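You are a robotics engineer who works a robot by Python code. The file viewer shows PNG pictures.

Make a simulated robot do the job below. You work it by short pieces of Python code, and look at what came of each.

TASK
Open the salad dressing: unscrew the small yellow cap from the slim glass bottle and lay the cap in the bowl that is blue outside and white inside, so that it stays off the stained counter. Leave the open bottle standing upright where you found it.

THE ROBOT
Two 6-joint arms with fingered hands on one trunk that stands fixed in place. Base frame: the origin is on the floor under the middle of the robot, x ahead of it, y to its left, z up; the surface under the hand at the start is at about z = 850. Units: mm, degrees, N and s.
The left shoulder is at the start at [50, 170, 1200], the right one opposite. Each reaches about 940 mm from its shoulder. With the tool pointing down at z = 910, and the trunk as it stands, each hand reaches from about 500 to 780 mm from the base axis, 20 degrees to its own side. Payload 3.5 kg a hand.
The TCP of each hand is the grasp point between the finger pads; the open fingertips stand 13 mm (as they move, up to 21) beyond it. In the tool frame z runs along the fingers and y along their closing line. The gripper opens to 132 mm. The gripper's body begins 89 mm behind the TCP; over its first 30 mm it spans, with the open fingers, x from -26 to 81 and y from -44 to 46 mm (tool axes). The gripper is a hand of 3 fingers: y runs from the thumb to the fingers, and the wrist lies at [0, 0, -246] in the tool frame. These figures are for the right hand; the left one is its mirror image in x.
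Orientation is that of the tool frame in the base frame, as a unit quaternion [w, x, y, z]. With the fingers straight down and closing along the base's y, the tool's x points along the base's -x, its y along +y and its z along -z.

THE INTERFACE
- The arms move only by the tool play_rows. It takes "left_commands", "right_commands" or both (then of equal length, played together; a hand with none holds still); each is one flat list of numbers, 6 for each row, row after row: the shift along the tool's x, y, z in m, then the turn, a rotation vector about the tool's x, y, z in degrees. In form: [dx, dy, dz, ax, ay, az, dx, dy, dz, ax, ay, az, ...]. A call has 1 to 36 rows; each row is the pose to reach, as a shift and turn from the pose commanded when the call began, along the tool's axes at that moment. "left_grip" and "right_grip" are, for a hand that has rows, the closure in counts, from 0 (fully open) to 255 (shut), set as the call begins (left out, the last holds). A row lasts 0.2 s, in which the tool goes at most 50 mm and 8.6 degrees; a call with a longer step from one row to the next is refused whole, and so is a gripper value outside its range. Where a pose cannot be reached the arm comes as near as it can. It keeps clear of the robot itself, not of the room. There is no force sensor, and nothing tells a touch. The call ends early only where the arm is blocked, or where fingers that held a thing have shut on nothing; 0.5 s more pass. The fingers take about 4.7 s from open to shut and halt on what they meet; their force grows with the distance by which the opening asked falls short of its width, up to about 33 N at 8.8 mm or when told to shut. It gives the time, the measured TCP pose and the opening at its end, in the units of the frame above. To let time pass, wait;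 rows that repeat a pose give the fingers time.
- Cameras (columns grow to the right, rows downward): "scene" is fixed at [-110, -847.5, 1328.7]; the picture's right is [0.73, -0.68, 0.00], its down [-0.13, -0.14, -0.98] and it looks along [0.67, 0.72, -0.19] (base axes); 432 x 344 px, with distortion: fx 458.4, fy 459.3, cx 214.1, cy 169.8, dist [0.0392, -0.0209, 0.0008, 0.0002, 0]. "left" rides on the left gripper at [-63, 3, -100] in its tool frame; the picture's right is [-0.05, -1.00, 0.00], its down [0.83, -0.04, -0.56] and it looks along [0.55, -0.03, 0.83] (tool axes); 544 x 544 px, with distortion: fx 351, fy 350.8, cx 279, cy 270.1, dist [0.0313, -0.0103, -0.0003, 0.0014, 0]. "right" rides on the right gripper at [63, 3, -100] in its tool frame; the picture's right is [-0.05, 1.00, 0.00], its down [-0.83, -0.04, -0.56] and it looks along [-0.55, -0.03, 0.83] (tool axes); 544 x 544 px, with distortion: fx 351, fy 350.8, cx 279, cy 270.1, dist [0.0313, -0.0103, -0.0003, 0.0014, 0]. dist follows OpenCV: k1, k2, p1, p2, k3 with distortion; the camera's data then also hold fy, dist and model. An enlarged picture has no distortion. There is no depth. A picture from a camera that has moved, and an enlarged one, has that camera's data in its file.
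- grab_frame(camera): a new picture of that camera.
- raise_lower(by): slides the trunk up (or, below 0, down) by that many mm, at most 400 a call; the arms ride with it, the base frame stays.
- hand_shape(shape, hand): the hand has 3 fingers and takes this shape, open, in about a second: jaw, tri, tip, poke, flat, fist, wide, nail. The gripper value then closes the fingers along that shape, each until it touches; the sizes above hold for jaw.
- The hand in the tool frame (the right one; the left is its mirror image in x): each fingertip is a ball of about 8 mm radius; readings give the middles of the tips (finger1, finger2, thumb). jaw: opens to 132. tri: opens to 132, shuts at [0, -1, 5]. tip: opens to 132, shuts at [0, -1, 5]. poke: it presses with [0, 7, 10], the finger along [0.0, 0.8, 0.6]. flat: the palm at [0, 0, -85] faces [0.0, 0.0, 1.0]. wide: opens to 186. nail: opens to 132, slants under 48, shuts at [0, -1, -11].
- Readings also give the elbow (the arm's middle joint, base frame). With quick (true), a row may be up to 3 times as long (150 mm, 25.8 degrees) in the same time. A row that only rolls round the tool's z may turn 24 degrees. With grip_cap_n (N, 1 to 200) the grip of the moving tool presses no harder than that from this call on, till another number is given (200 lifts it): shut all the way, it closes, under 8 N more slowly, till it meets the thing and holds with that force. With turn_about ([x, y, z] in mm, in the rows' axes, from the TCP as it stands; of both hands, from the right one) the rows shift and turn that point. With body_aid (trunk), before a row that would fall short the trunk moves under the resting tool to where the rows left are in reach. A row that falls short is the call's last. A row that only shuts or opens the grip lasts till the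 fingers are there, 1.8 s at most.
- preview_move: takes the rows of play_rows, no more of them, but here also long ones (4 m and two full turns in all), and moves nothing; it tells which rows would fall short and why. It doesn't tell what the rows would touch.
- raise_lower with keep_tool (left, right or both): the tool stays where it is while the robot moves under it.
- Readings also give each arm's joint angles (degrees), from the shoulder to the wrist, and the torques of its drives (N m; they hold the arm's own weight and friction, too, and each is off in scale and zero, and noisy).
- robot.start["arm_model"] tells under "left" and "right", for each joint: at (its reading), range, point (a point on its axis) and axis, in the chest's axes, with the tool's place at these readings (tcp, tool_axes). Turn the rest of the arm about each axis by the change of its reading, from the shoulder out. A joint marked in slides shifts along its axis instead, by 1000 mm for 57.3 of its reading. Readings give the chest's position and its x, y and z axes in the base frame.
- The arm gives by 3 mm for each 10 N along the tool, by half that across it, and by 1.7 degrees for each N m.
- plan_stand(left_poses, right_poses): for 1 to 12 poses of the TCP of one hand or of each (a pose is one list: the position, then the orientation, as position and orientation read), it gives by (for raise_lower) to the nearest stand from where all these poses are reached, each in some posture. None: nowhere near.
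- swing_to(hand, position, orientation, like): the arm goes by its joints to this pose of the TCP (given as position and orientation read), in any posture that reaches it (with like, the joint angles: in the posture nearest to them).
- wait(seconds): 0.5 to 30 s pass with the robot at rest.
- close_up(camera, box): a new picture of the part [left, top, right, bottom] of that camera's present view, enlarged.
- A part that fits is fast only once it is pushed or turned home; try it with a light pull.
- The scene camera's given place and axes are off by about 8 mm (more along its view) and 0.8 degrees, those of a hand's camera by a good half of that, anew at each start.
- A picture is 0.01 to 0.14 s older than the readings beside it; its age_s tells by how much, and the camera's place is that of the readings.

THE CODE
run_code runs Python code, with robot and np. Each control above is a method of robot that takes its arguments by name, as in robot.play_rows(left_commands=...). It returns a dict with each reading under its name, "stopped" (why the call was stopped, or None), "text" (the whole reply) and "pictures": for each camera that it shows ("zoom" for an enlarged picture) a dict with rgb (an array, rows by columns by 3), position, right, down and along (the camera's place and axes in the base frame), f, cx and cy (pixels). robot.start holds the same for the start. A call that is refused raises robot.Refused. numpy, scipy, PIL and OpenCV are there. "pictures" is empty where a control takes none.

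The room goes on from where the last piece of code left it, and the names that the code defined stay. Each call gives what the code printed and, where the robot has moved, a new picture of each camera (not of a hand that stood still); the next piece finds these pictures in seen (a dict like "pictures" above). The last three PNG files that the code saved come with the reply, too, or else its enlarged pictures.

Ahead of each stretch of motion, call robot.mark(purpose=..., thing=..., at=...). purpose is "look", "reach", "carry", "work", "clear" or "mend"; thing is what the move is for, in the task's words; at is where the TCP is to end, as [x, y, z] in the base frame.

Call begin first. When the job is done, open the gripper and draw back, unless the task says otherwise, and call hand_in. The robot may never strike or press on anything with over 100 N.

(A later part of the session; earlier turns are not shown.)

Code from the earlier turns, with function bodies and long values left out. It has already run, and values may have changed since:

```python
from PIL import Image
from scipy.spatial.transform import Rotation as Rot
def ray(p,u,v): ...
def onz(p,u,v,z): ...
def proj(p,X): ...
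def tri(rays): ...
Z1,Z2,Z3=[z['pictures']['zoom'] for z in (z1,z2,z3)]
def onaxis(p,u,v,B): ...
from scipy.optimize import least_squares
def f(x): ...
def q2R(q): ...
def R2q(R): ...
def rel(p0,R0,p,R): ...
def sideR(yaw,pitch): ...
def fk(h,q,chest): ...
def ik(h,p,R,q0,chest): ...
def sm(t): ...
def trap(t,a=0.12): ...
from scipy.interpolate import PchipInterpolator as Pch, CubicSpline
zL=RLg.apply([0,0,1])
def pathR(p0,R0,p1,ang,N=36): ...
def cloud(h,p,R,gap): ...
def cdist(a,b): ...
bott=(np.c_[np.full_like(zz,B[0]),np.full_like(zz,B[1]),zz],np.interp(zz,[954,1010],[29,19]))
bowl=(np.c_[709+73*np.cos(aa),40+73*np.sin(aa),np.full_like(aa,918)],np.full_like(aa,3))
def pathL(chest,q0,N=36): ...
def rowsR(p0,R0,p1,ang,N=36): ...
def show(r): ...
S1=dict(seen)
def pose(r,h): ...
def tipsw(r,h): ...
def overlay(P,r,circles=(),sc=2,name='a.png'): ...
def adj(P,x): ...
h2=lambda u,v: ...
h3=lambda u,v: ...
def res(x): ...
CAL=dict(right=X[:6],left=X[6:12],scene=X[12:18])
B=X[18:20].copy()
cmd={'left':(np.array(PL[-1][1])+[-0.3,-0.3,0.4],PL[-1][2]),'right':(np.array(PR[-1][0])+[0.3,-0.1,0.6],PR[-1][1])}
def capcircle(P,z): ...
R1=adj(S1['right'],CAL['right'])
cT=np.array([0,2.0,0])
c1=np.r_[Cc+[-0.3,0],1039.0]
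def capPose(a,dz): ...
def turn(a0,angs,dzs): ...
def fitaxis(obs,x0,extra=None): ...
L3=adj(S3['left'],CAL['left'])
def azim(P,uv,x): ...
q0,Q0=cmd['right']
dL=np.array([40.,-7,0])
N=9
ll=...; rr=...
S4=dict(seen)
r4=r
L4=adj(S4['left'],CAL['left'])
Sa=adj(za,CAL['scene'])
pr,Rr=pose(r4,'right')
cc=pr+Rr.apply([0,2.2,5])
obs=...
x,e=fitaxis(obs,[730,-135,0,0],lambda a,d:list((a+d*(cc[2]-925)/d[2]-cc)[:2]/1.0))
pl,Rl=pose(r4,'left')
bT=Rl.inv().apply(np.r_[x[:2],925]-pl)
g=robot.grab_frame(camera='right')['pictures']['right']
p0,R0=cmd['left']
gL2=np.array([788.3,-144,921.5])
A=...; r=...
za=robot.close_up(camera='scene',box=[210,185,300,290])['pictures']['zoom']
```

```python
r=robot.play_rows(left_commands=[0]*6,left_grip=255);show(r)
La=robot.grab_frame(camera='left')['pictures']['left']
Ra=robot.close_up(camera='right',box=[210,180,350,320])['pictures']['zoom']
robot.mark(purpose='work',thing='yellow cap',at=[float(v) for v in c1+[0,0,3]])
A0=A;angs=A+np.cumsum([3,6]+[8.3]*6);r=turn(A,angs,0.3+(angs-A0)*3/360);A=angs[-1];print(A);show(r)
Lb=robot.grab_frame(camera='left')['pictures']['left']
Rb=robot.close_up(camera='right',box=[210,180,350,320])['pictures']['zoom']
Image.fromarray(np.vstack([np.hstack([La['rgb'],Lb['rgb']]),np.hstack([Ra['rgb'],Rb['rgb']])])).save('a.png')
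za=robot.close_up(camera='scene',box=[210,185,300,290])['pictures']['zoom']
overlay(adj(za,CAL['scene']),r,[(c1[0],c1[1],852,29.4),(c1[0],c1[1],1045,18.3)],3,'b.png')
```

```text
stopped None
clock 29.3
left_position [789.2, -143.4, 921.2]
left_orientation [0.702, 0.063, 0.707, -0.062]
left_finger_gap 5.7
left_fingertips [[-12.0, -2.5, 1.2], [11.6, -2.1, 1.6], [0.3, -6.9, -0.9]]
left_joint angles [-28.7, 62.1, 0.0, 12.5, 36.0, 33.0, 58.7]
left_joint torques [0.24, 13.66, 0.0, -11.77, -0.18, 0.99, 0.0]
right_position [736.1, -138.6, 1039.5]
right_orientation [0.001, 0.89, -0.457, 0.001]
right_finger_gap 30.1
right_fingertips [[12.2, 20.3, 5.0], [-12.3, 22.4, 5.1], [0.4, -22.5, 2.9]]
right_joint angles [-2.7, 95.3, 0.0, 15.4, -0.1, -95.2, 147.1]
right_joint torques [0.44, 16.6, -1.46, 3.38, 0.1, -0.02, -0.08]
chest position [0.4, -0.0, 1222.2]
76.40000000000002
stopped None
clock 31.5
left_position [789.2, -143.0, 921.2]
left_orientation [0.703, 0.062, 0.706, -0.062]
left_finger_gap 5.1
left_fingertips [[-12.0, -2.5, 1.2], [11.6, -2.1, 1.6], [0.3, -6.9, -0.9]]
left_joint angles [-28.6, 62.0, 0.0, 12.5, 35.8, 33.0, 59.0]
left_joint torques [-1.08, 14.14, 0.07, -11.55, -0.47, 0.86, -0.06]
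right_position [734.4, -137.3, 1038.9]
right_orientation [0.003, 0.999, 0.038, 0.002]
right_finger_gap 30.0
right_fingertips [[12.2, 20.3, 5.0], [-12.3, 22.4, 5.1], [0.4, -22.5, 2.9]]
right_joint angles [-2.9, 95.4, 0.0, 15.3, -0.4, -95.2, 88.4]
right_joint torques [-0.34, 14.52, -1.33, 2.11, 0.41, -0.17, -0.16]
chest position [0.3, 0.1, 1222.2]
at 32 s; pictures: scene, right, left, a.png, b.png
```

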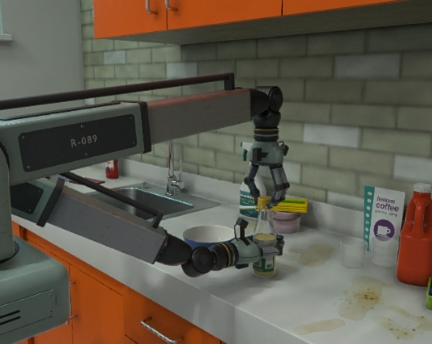

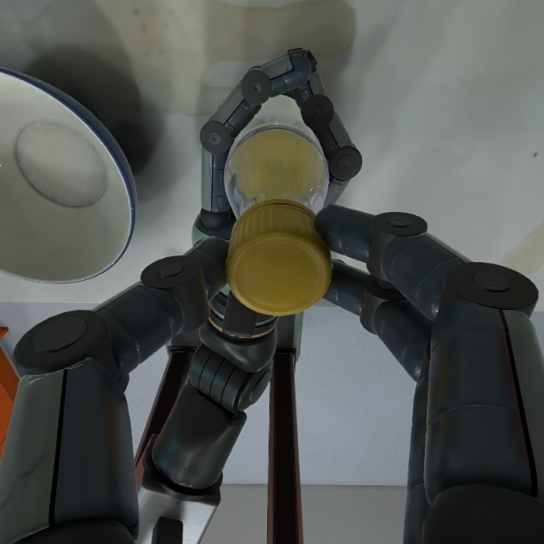

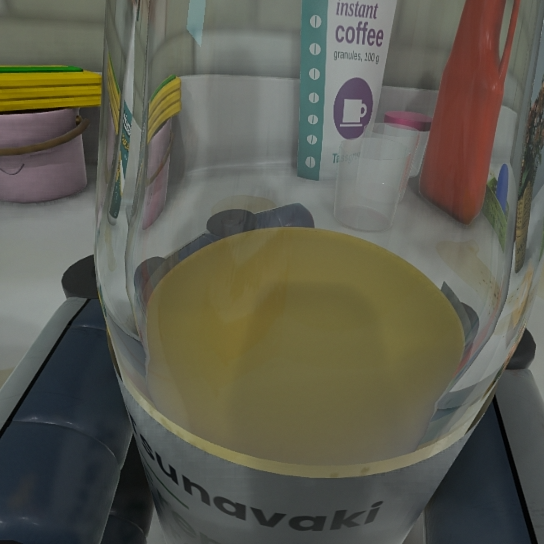

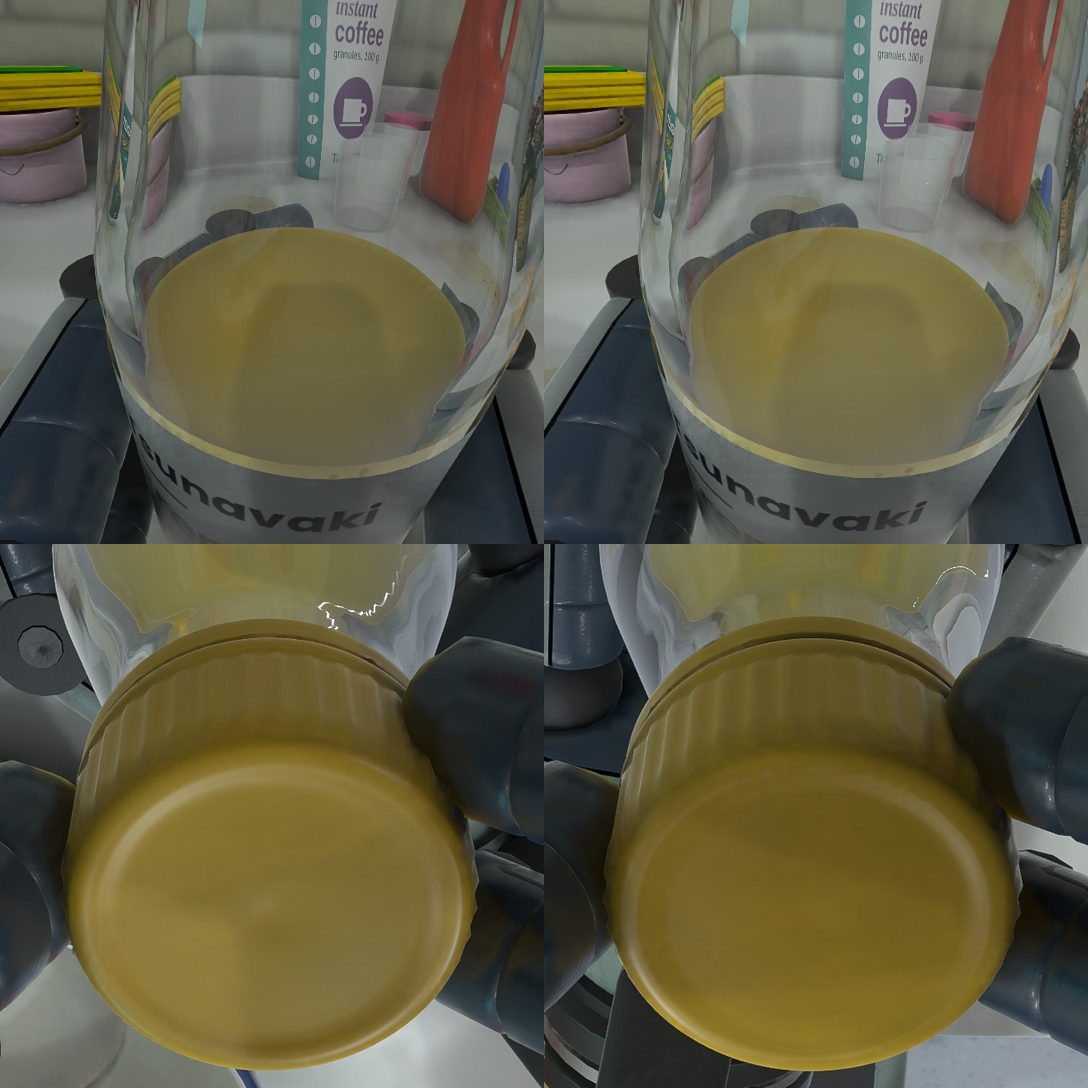

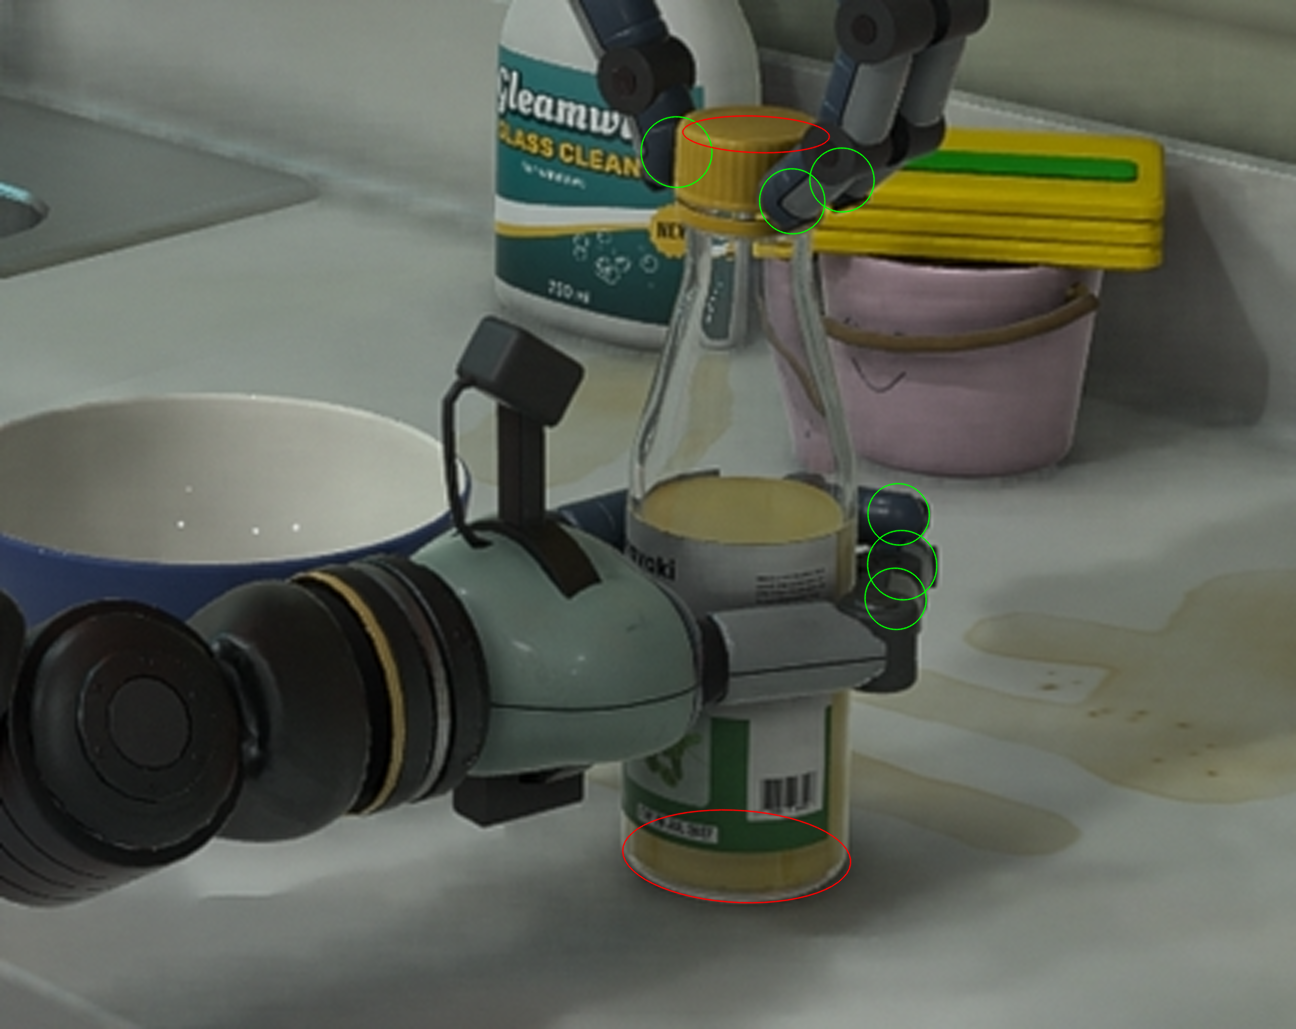

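```python
zc0=robot.close_up(camera='scene',box=[230,178,302,235])['pictures']['zoom']
angs=A+np.cumsum([5]+[8.4]*29+[5,2]);dz=0.3+(angs-A0)*3/360;dz[-3:]+=[0.8,1.8,3.0]
r=turn(A,angs,dz);A=angs[-1];DZ=dz[-1];print(A,cmd['right'][0]);show(r)
zc1=robot.close_up(camera='scene',box=[230,178,302,235])['pictures']['zoom']
Image.fromarray(np.vstack([zc0['rgb'][60:260],zc1['rgb'][60:260]])).resize((1296,1200),Image.LANCZOS).save('a.png')
```

```text
332.0000000000001 [ 736.8 -139.7 1044.9]
stopped None
clock 38.5
left_position [788.9, -143.3, 921.1]
left_orientation [0.704, 0.062, 0.705, -0.062]
left_finger_gap 5.5
left_fingertips [[-12.2, -3.5, -0.1], [11.6, -2.1, 1.6], [0.3, -6.9, -0.9]]
left_joint angles [-28.7, 62.0, 0.0, 12.5, 36.0, 33.0, 58.8]
left_joint torques [0.36, 14.63, -0.03, -11.79, -0.33, 1.19, -0.03]
right_position [736.3, -140.4, 1045.1]
right_orientation [0.001, -0.643, 0.766, 0.001]
right_finger_gap 30.2
right_fingertips [[12.2, 20.3, 5.0], [-11.7, 21.7, 3.8], [-0.3, -23.2, 4.0]]
right_joint angles [-2.5, 95.8, 0.0, 15.5, 0.1, -95.9, -167.5]
right_joint torques [0.27, 15.33, -1.42, 2.65, 0.07, -0.01, -0.09]
chest position [0.3, -0.0, 1222.2]
at 39 s; pictures: scene, right, left, a.png
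```

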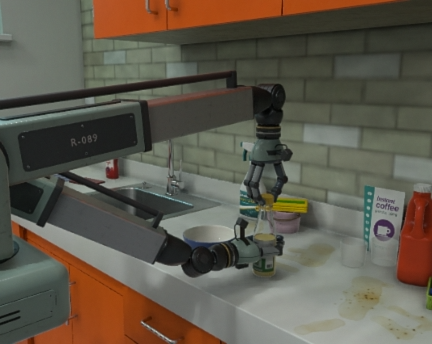

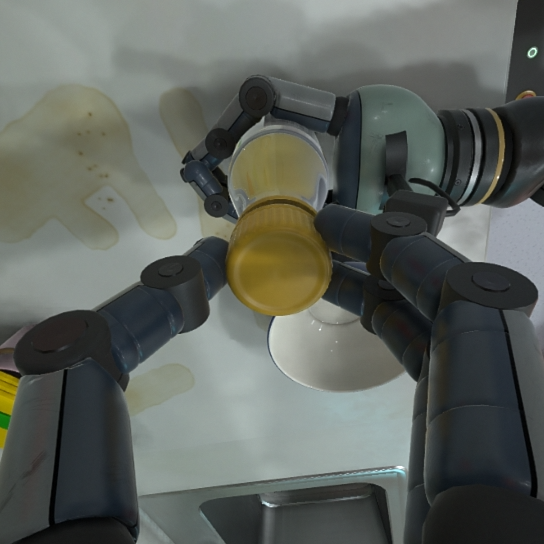

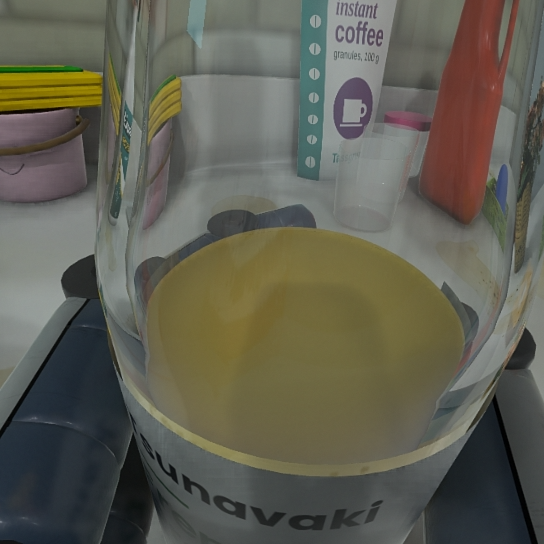

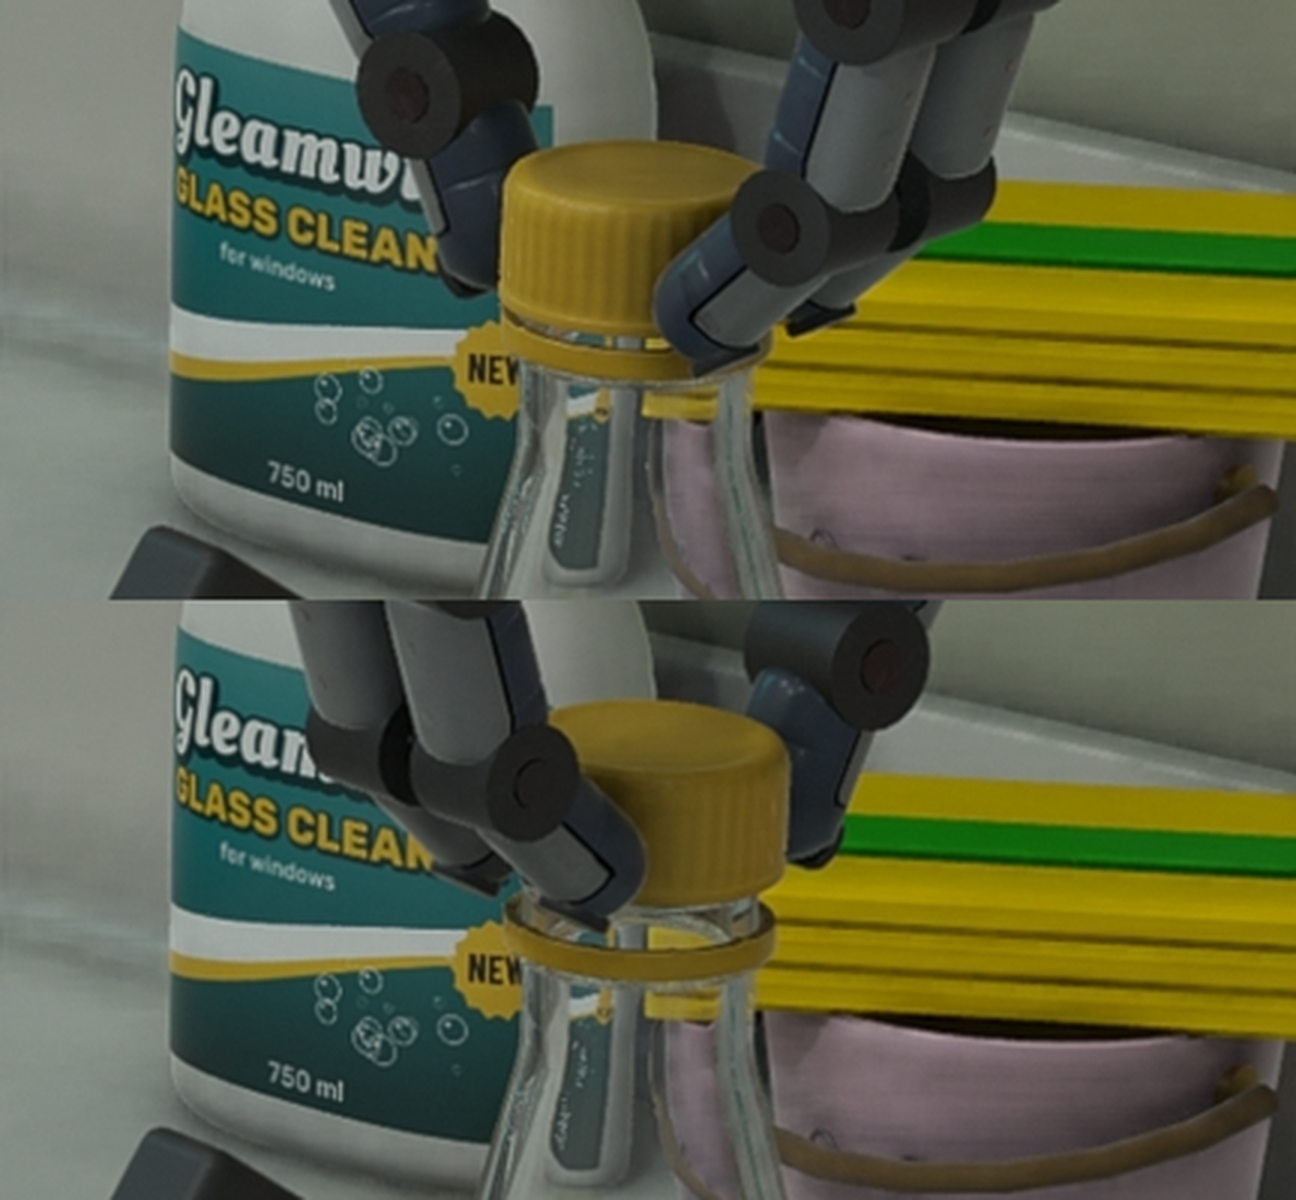

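```python
R4=adj(g,CAL['right'])
print(tri([ray(adj(Z3,CAL['left']),185,96),ray(R1,*h2(511,543)),ray(R4,*h2(86,186))]))
def f(x):
    e=[]
    for P,uvs in ((adj(Z3,CAL['left']),[(112,108),(258,80),(197,9),(174,180)]),(R1,[h2(454,543),h2(567,547),h2(513,588)]),(R4,[h2(55,76),h2(181,215),h2(122,291)])):
        for uv in uvs: e.append(np.linalg.norm(onz(P,*uv,x[2])[:2]-x[:2])-x[3])
    return e
o=least_squares(f,[709,36,858,30]);print(o.x,o.fun)
p0,R0=cmd['right'];W=np.array([707.5,35.5]);zfloor=o.x[2]
u=np.array([W[0]-50,W[1]+170,0]);u/=np.linalg.norm(u);tilt=Rot.from_rotvec(np.cross([0,0,-1],u)*1.5,degrees=True)
Rw=tilt*R0;pw=np.r_[W,zfloor+15.5]-Rw.apply(cT)
print(pw,Rw.apply([0,0,100]),ik('right',pw,Rw,r['right_joint angles'],np.array(r['chest position'])))
lift=[p0+[-0.7,0.7,d] for d in (3,8,14)]
keys=np.array([lift[-1],p0+[-2,3,26],[730,-95,1078],[716,-10,1040],[pw[0]+1,pw[1]-3,965],[pw[0],pw[1],905],pw+[0,0,6]])
sp=Pch([0,1.5,4.5,8.5,12.5,16,20],keys);carry=[(sp(i),Rot.from_rotvec(tilt.as_rotvec()*sm(i/14))*R0) for i in range(1,21)]
lp,lR=pose(r,'left');bott2=(bott[0]+[-4.5,-4,0],bott[1])
for p,R in carry: print(p,round(cdist(cloud('right',p,R,60),cloud('left',lp,lR,60))),round(cdist(cloud('right',p,R,60),bowl)))
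print(robot.preview_move(right_commands=sum([rel(p0,R0,p,R0) for p in lift]+[rel(p0,R0,p,R) for p,R in carry],[]))['text'])
```

```text
(array([709.6,  35.5, 856.2]), [np.float64(0.2089329864784378), np.float64(1.7657608393405213), np.float64(1.6059898333777087)])
[708.7  35.7 857.4  34.8] [-0.3 -0.3 -0.3 -0.3 -0.3  0.   0.3  0.7  0.2  0.3]
[709.5  35.2 872.9] [   2.5    0.8 -100. ] [ -17.3   81.4    0.    15.6    0.   -79.9 -152.7]
[ 735.3 -137.9 1068. ] 46 155
[ 734.2 -133.9 1072.8] 50 157
[ 732.8 -121.2 1075.9] 52 154
[ 731.  -103.7 1077.7] 55 149
[ 728.7  -85.7 1077.1] 58 144
[ 725.   -63.3 1070.4] 62 134
[ 720.8  -39.3 1059.4] 70 122
[ 717.2  -18.1 1046.5] 79 109
[ 715.    -2.9 1032.9] 88 96
[ 713.3   11.  1015.2] 97 80
[711.8  22.9 994.8] 97 63
[710.8  30.5 974.4] 86 46
[710.2  32.9 955.7] 75 32
[709.8  34.1 936.1] 64 21
[709.6  34.9 918.1] 56 19
[709.5  35.2 905. ] 52 19
[709.5  35.2 895.7] 50 18
[709.5  35.2 887.6] 49 16
[709.5  35.2 881.7] 49 14
[709.5  35.2 878.9] 47 13
every row is in reach
right fingertips at the last pose, as now bent (base frame): [[686.0, 27.0, 874.0], [691.0, 51.0, 875.0], [732.0, 31.0, 876.0]]
at 39 s; pictures: scene
```

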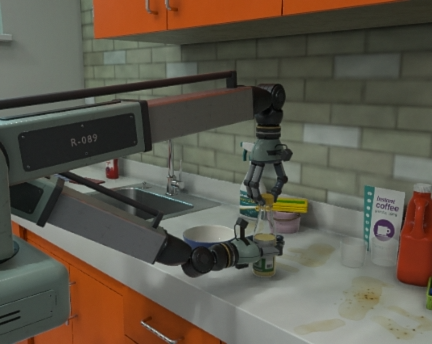

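```python
robot.mark(purpose='carry',thing='yellow cap',at=[float(v) for v in pw])
lift=[p0+[-0.7,0.7,d] for d in (3,8)]
r=robot.play_rows(right_commands=sum([rel(p0,R0,p,R0) for p in lift],[]));cmd['right']=(lift[-1],R0)
print(r['right_position'],lift[-1],r['right_joint torques'],r['left_position'],r['right_finger_gap'])
free=r['stopped'] is None and r['right_position'][2]>lift[-1][2]-1.6 and r['right_joint torques'][1]<18.5 and r['right_finger_gap']>27
print('free',free)
if free:
    keys=np.array([lift[-1],p0+[-1,1,17],p0+[-2,5,28],[730,-95,1079],[716,-10,1040],[pw[0]+1,pw[1]-3,965],[pw[0],pw[1],902],pw])
    sp=Pch([0,1,2.3,5,9,13,16.5,21],keys);carry=[(sp(i),Rot.from_rotvec(tilt.as_rotvec()*sm((i-2)/13))*R0) for i in range(1,22)]
    r=robot.play_rows(right_commands=sum([rel(lift[-1],R0,p,R) for p,R in carry],[]));cmd['right']=carry[-1]
show(r)
za=robot.close_up(camera='scene',box=[160,170,310,290])['pictures']['zoom']
Image.fromarray(za['rgb']).resize((1296,1029),Image.LANCZOS).save('a.png')
```

```text
[736.6, -139.5, 1052.7] [ 736.1 -139.  1052.9] [0.3, 15.48, -1.51, 3.7, 0.16, -0.13, -0.09] [788.9, -143.2, 921.1] 29.3
free True
stopped None
clock 44.0
left_position [788.8, -143.2, 921.1]
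left_orientation [0.704, 0.062, 0.705, -0.062]
left_finger_gap 4.8
left_fingertips [[-12.2, -3.5, -0.1], [11.6, -2.1, 1.6], [0.3, -7.5, 0.4]]
left_joint angles [-28.7, 62.0, 0.0, 12.5, 35.9, 33.1, 59.0]
left_joint torques [0.11, 15.11, -0.09, -11.28, -0.35, 1.24, -0.13]
right_position [709.5, 36.1, 872.6]
right_orientation [0.011, -0.642, 0.767, -0.002]
right_finger_gap 29.5
right_fingertips [[12.1, 20.7, 5.7], [-11.7, 21.7, 3.8], [-0.3, -23.2, 4.0]]
right_joint angles [-17.3, 81.5, 0.0, 15.6, 0.2, -80.2, -152.7]
right_joint torques [-0.29, 14.77, -1.41, -3.11, 0.11, 0.09, -0.03]
chest position [0.2, 0.3, 1222.2]
at 44 s; pictures: scene, right, left, a.png
```

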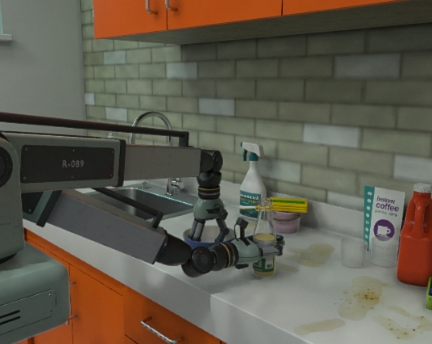

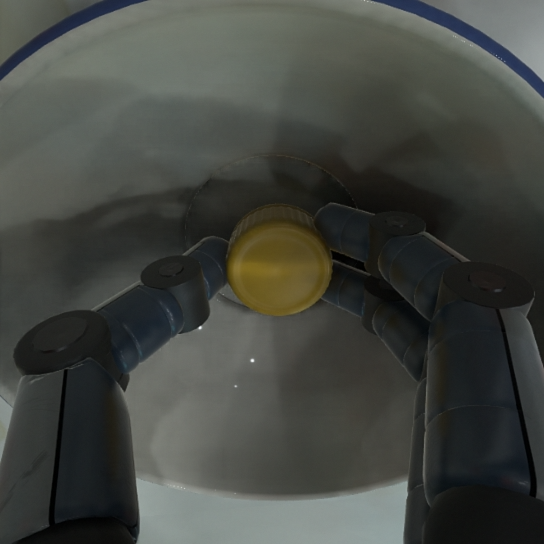

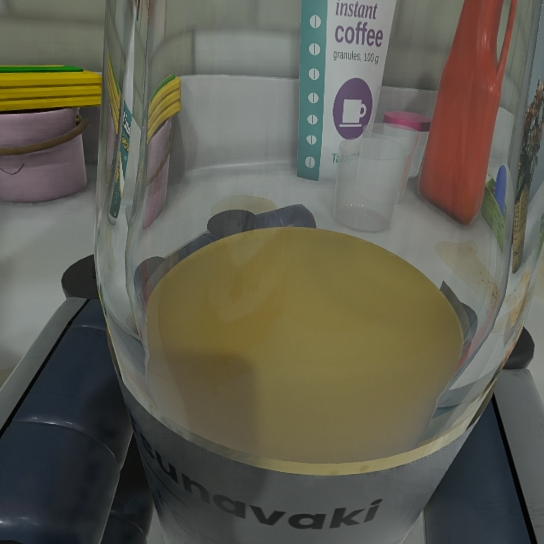

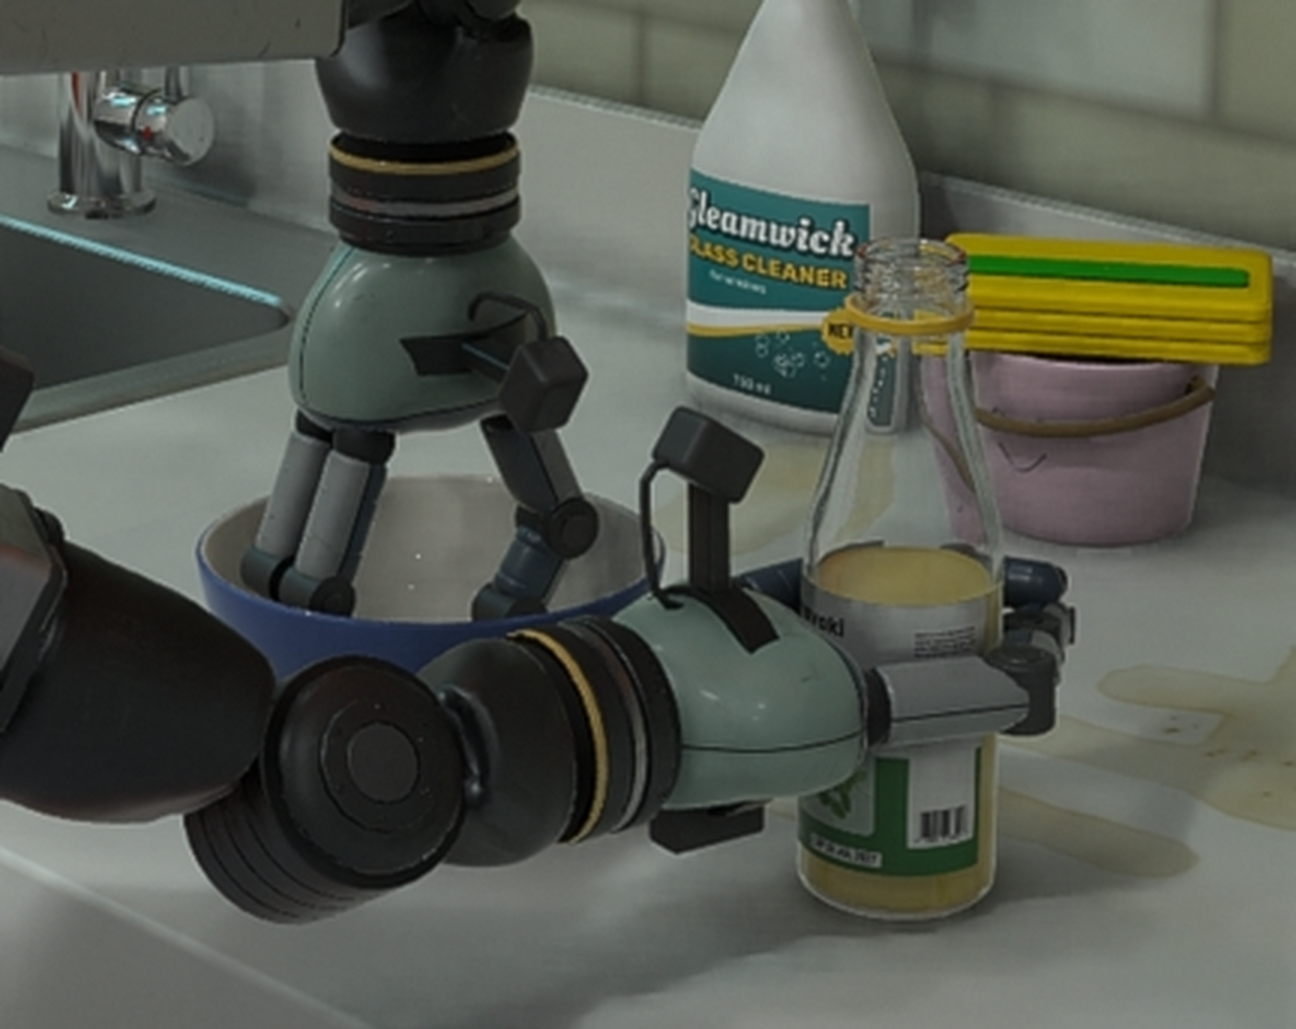

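```python
R5=adj(seen['right'],CAL['right'])
def f2(x): return f(x)+[np.linalg.norm(onz(R5,*uv,x[2])[:2]-x[:2])-x[3] for uv in ((186,230),(272,154),(350,195),(210,178))]
o=least_squares(f2,[709,36,858,34]);print(o.x,o.fun)
drop=float(np.clip(r['right_position'][2]-14-o.x[2],0,3));print(drop)
p0,R0=cmd['right'];pd=p0-[0,0,drop];endR=np.array([655,15,1090.]);l0,LR=cmd['left'];endL=l0-165*zL+[0,0,50]
robot.mark(purpose='clear',thing='yellow cap and open bottle',at=[float(v) for v in endR])
r=robot.play_rows(right_commands=rel(p0,R0,pd,R0)*5,left_commands=[0]*30,right_grip=166,left_grip=70)
print(r['stopped'],r['right_finger_gap'],r['left_finger_gap'],r['right_position'])
if r['right_finger_gap']>41:
    N=10;path=[pd+(endR-pd)*np.array([sm((i/N-.4)/.6),sm((i/N-.4)/.6),sm(i/N)]) for i in range(1,N+1)]
    r=robot.play_rows(right_commands=sum([rel(pd,R0,p,R0) for p in path],[]));cmd['right']=(endR,R0)
    print(r['stopped'],r['left_finger_gap'],r['left_fingertips'])
    if r['left_finger_gap']>88:
        robot.mark(purpose='clear',thing='open bottle',at=[float(v) for v in endL])
        path=[l0+(endL-l0)*np.array([sm(i/N),sm(i/N),sm(i/N)**1.3]) for i in range(1,N+1)]
        r=robot.play_rows(left_commands=sum([rel(l0,LR,p,LR) for p in path],[]));cmd['left']=(endL,LR)
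show(r)
za=robot.close_up(camera='scene',box=[170,170,314,290])['pictures']['zoom']
C=[(B[0],B[1],852,29.4),(708.9,36,917,74)]
overlay(adj(za,CAL['scene']),r,C,3,'a.png')
overlay(adj(robot.grab_frame(camera='right')['pictures']['right'],CAL['right']),r,C,2,'b.png')
overlay(adj(robot.grab_frame(camera='left')['pictures']['left'],CAL['left']),r,C[:1],2,'c.png')
```

```text
[708.7  35.5 857.   34.8] [-0.3 -0.3 -0.3 -0.4 -0.2 -0.1  0.6  0.7 -0.2  0.2 -0.6  0.9 -0.3  0.3]
1.583435552414585
None 43.4 94.0 [709.6, 35.7, 873.9]
None 93.9 [[-12.0, 55.8, 5.7], [12.2, 56.1, 5.5], [0.2, -57.1, 3.9]]
stopped None
clock 50.0
left_position [652.4, -120.4, 961.2]
left_orientation [0.702, 0.062, 0.706, -0.063]
left_finger_gap 93.9
left_fingertips [[-12.0, 55.8, 5.7], [12.2, 56.1, 5.5], [0.2, -57.1, 3.9]]
left_joint angles [-34.5, 59.3, 0.0, 5.0, 41.8, 38.2, 55.0]
left_joint torques [-0.38, 10.32, -0.09, -11.84, -0.23, 0.94, -0.11]
right_position [655.6, 16.3, 1091.2]
right_orientation [0.012, -0.642, 0.766, -0.006]
right_finger_gap 45.9
right_fingertips [[11.9, 30.9, 4.5], [-12.0, 31.7, 5.3], [0.2, -32.0, 3.9]]
right_joint angles [-17.1, 100.5, 0.0, 12.3, -0.1, -98.9, -152.8]
right_joint torques [0.17, 13.76, -1.47, 4.86, 0.13, 0.01, -0.11]
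chest position [-0.2, 0.3, 1222.2]
at 50 s; pictures: scene, right, left, a.png, b.png, c.png
```

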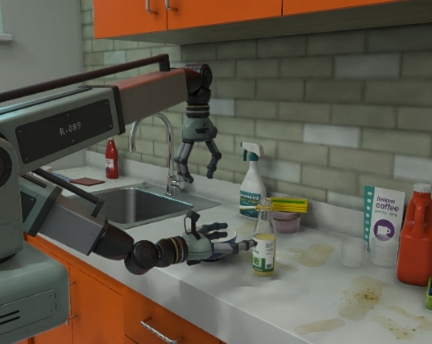

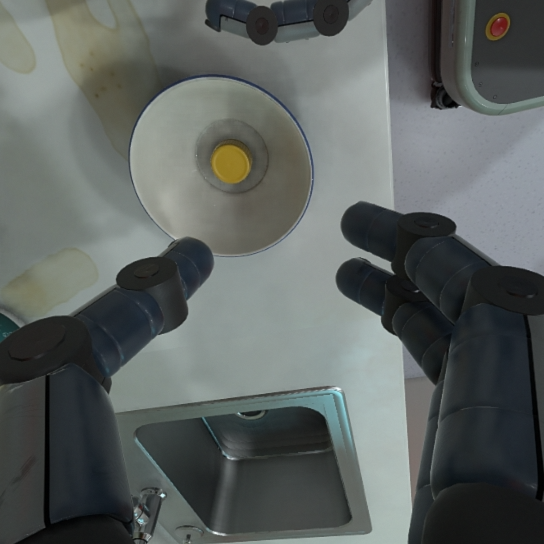

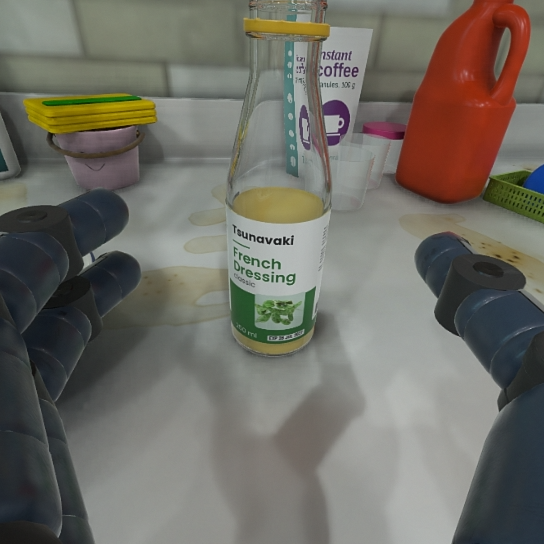

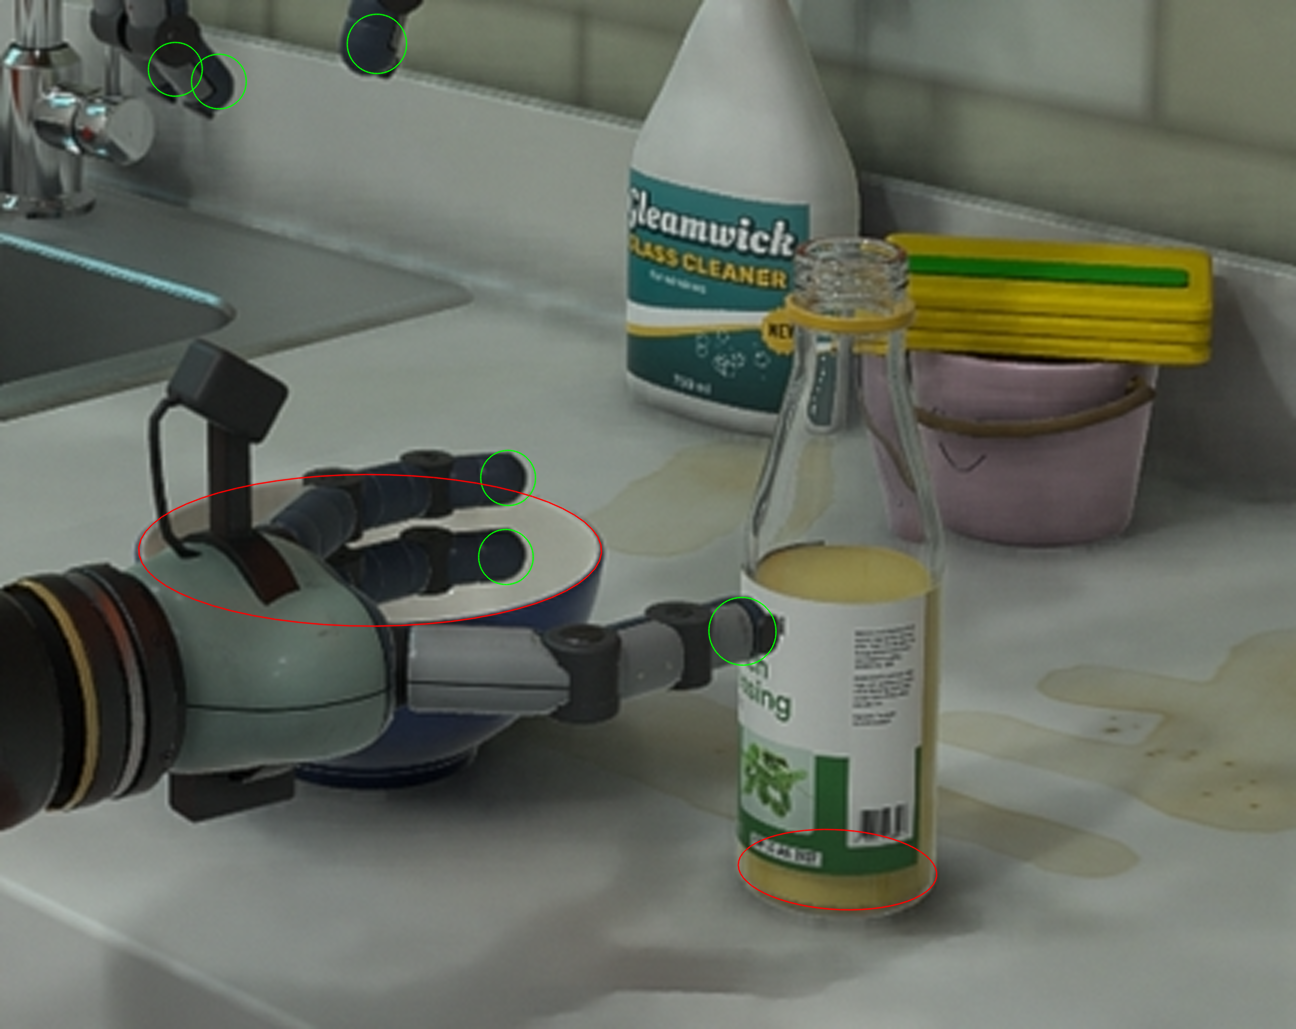

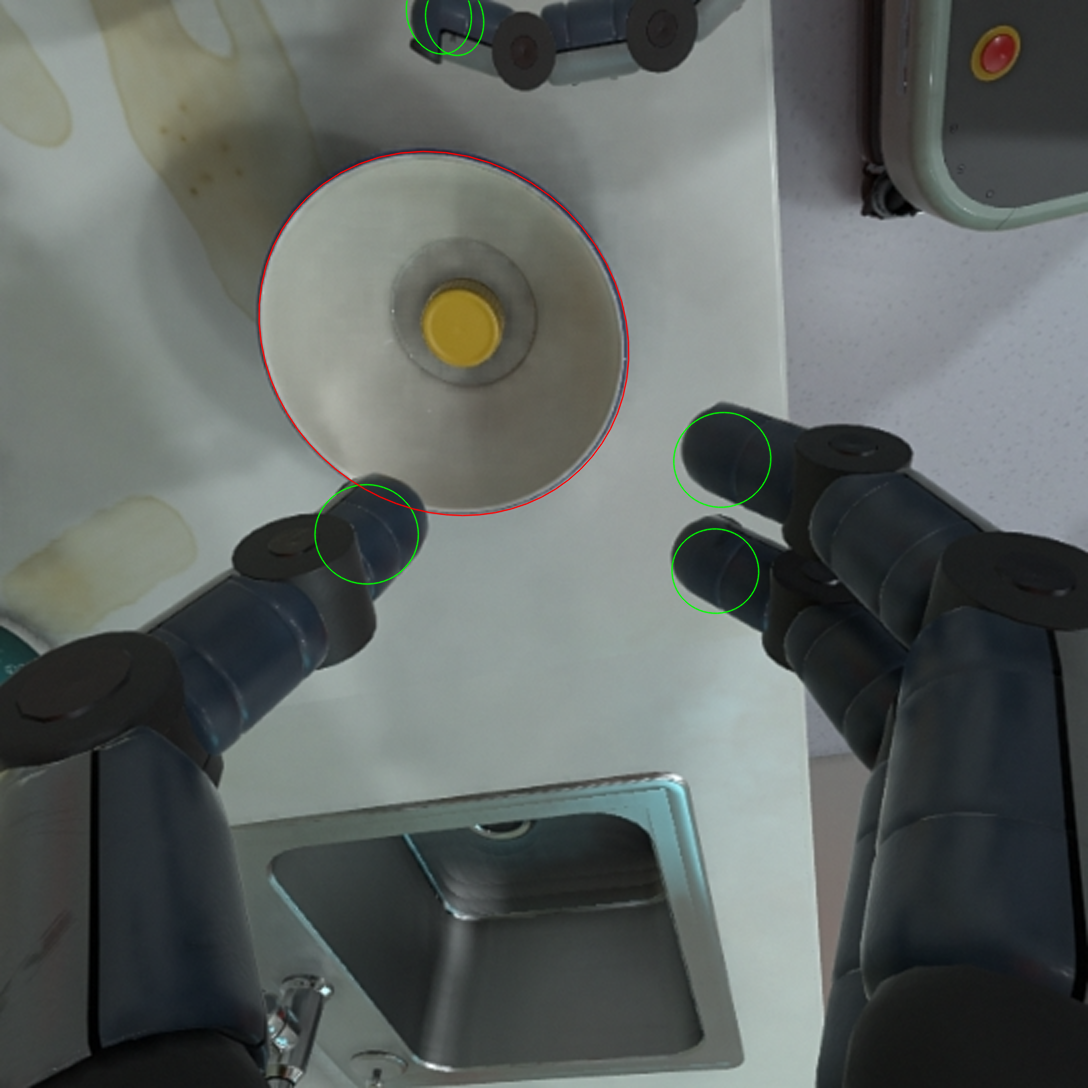

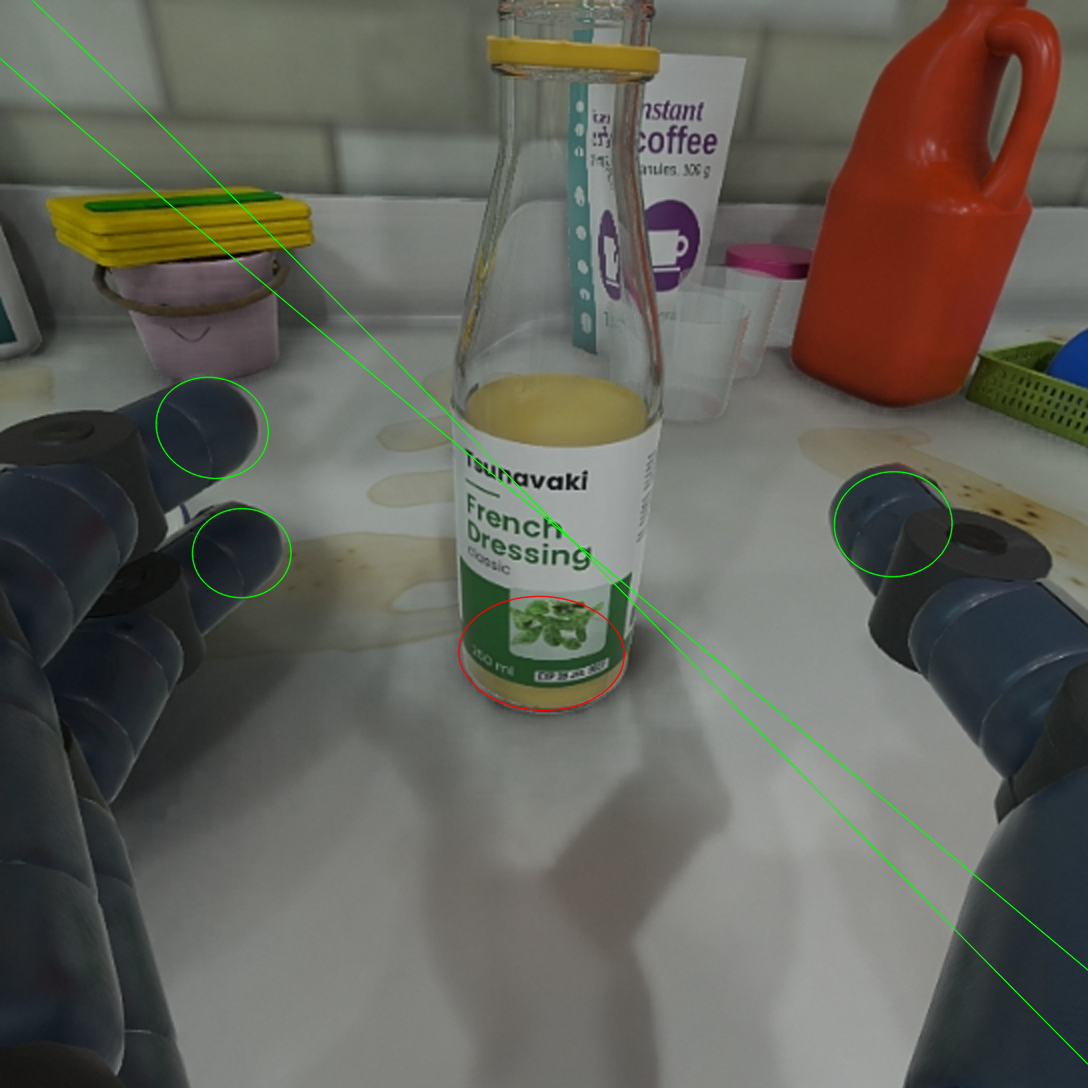

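Request:
hand_in()

```text
Handed in.
```

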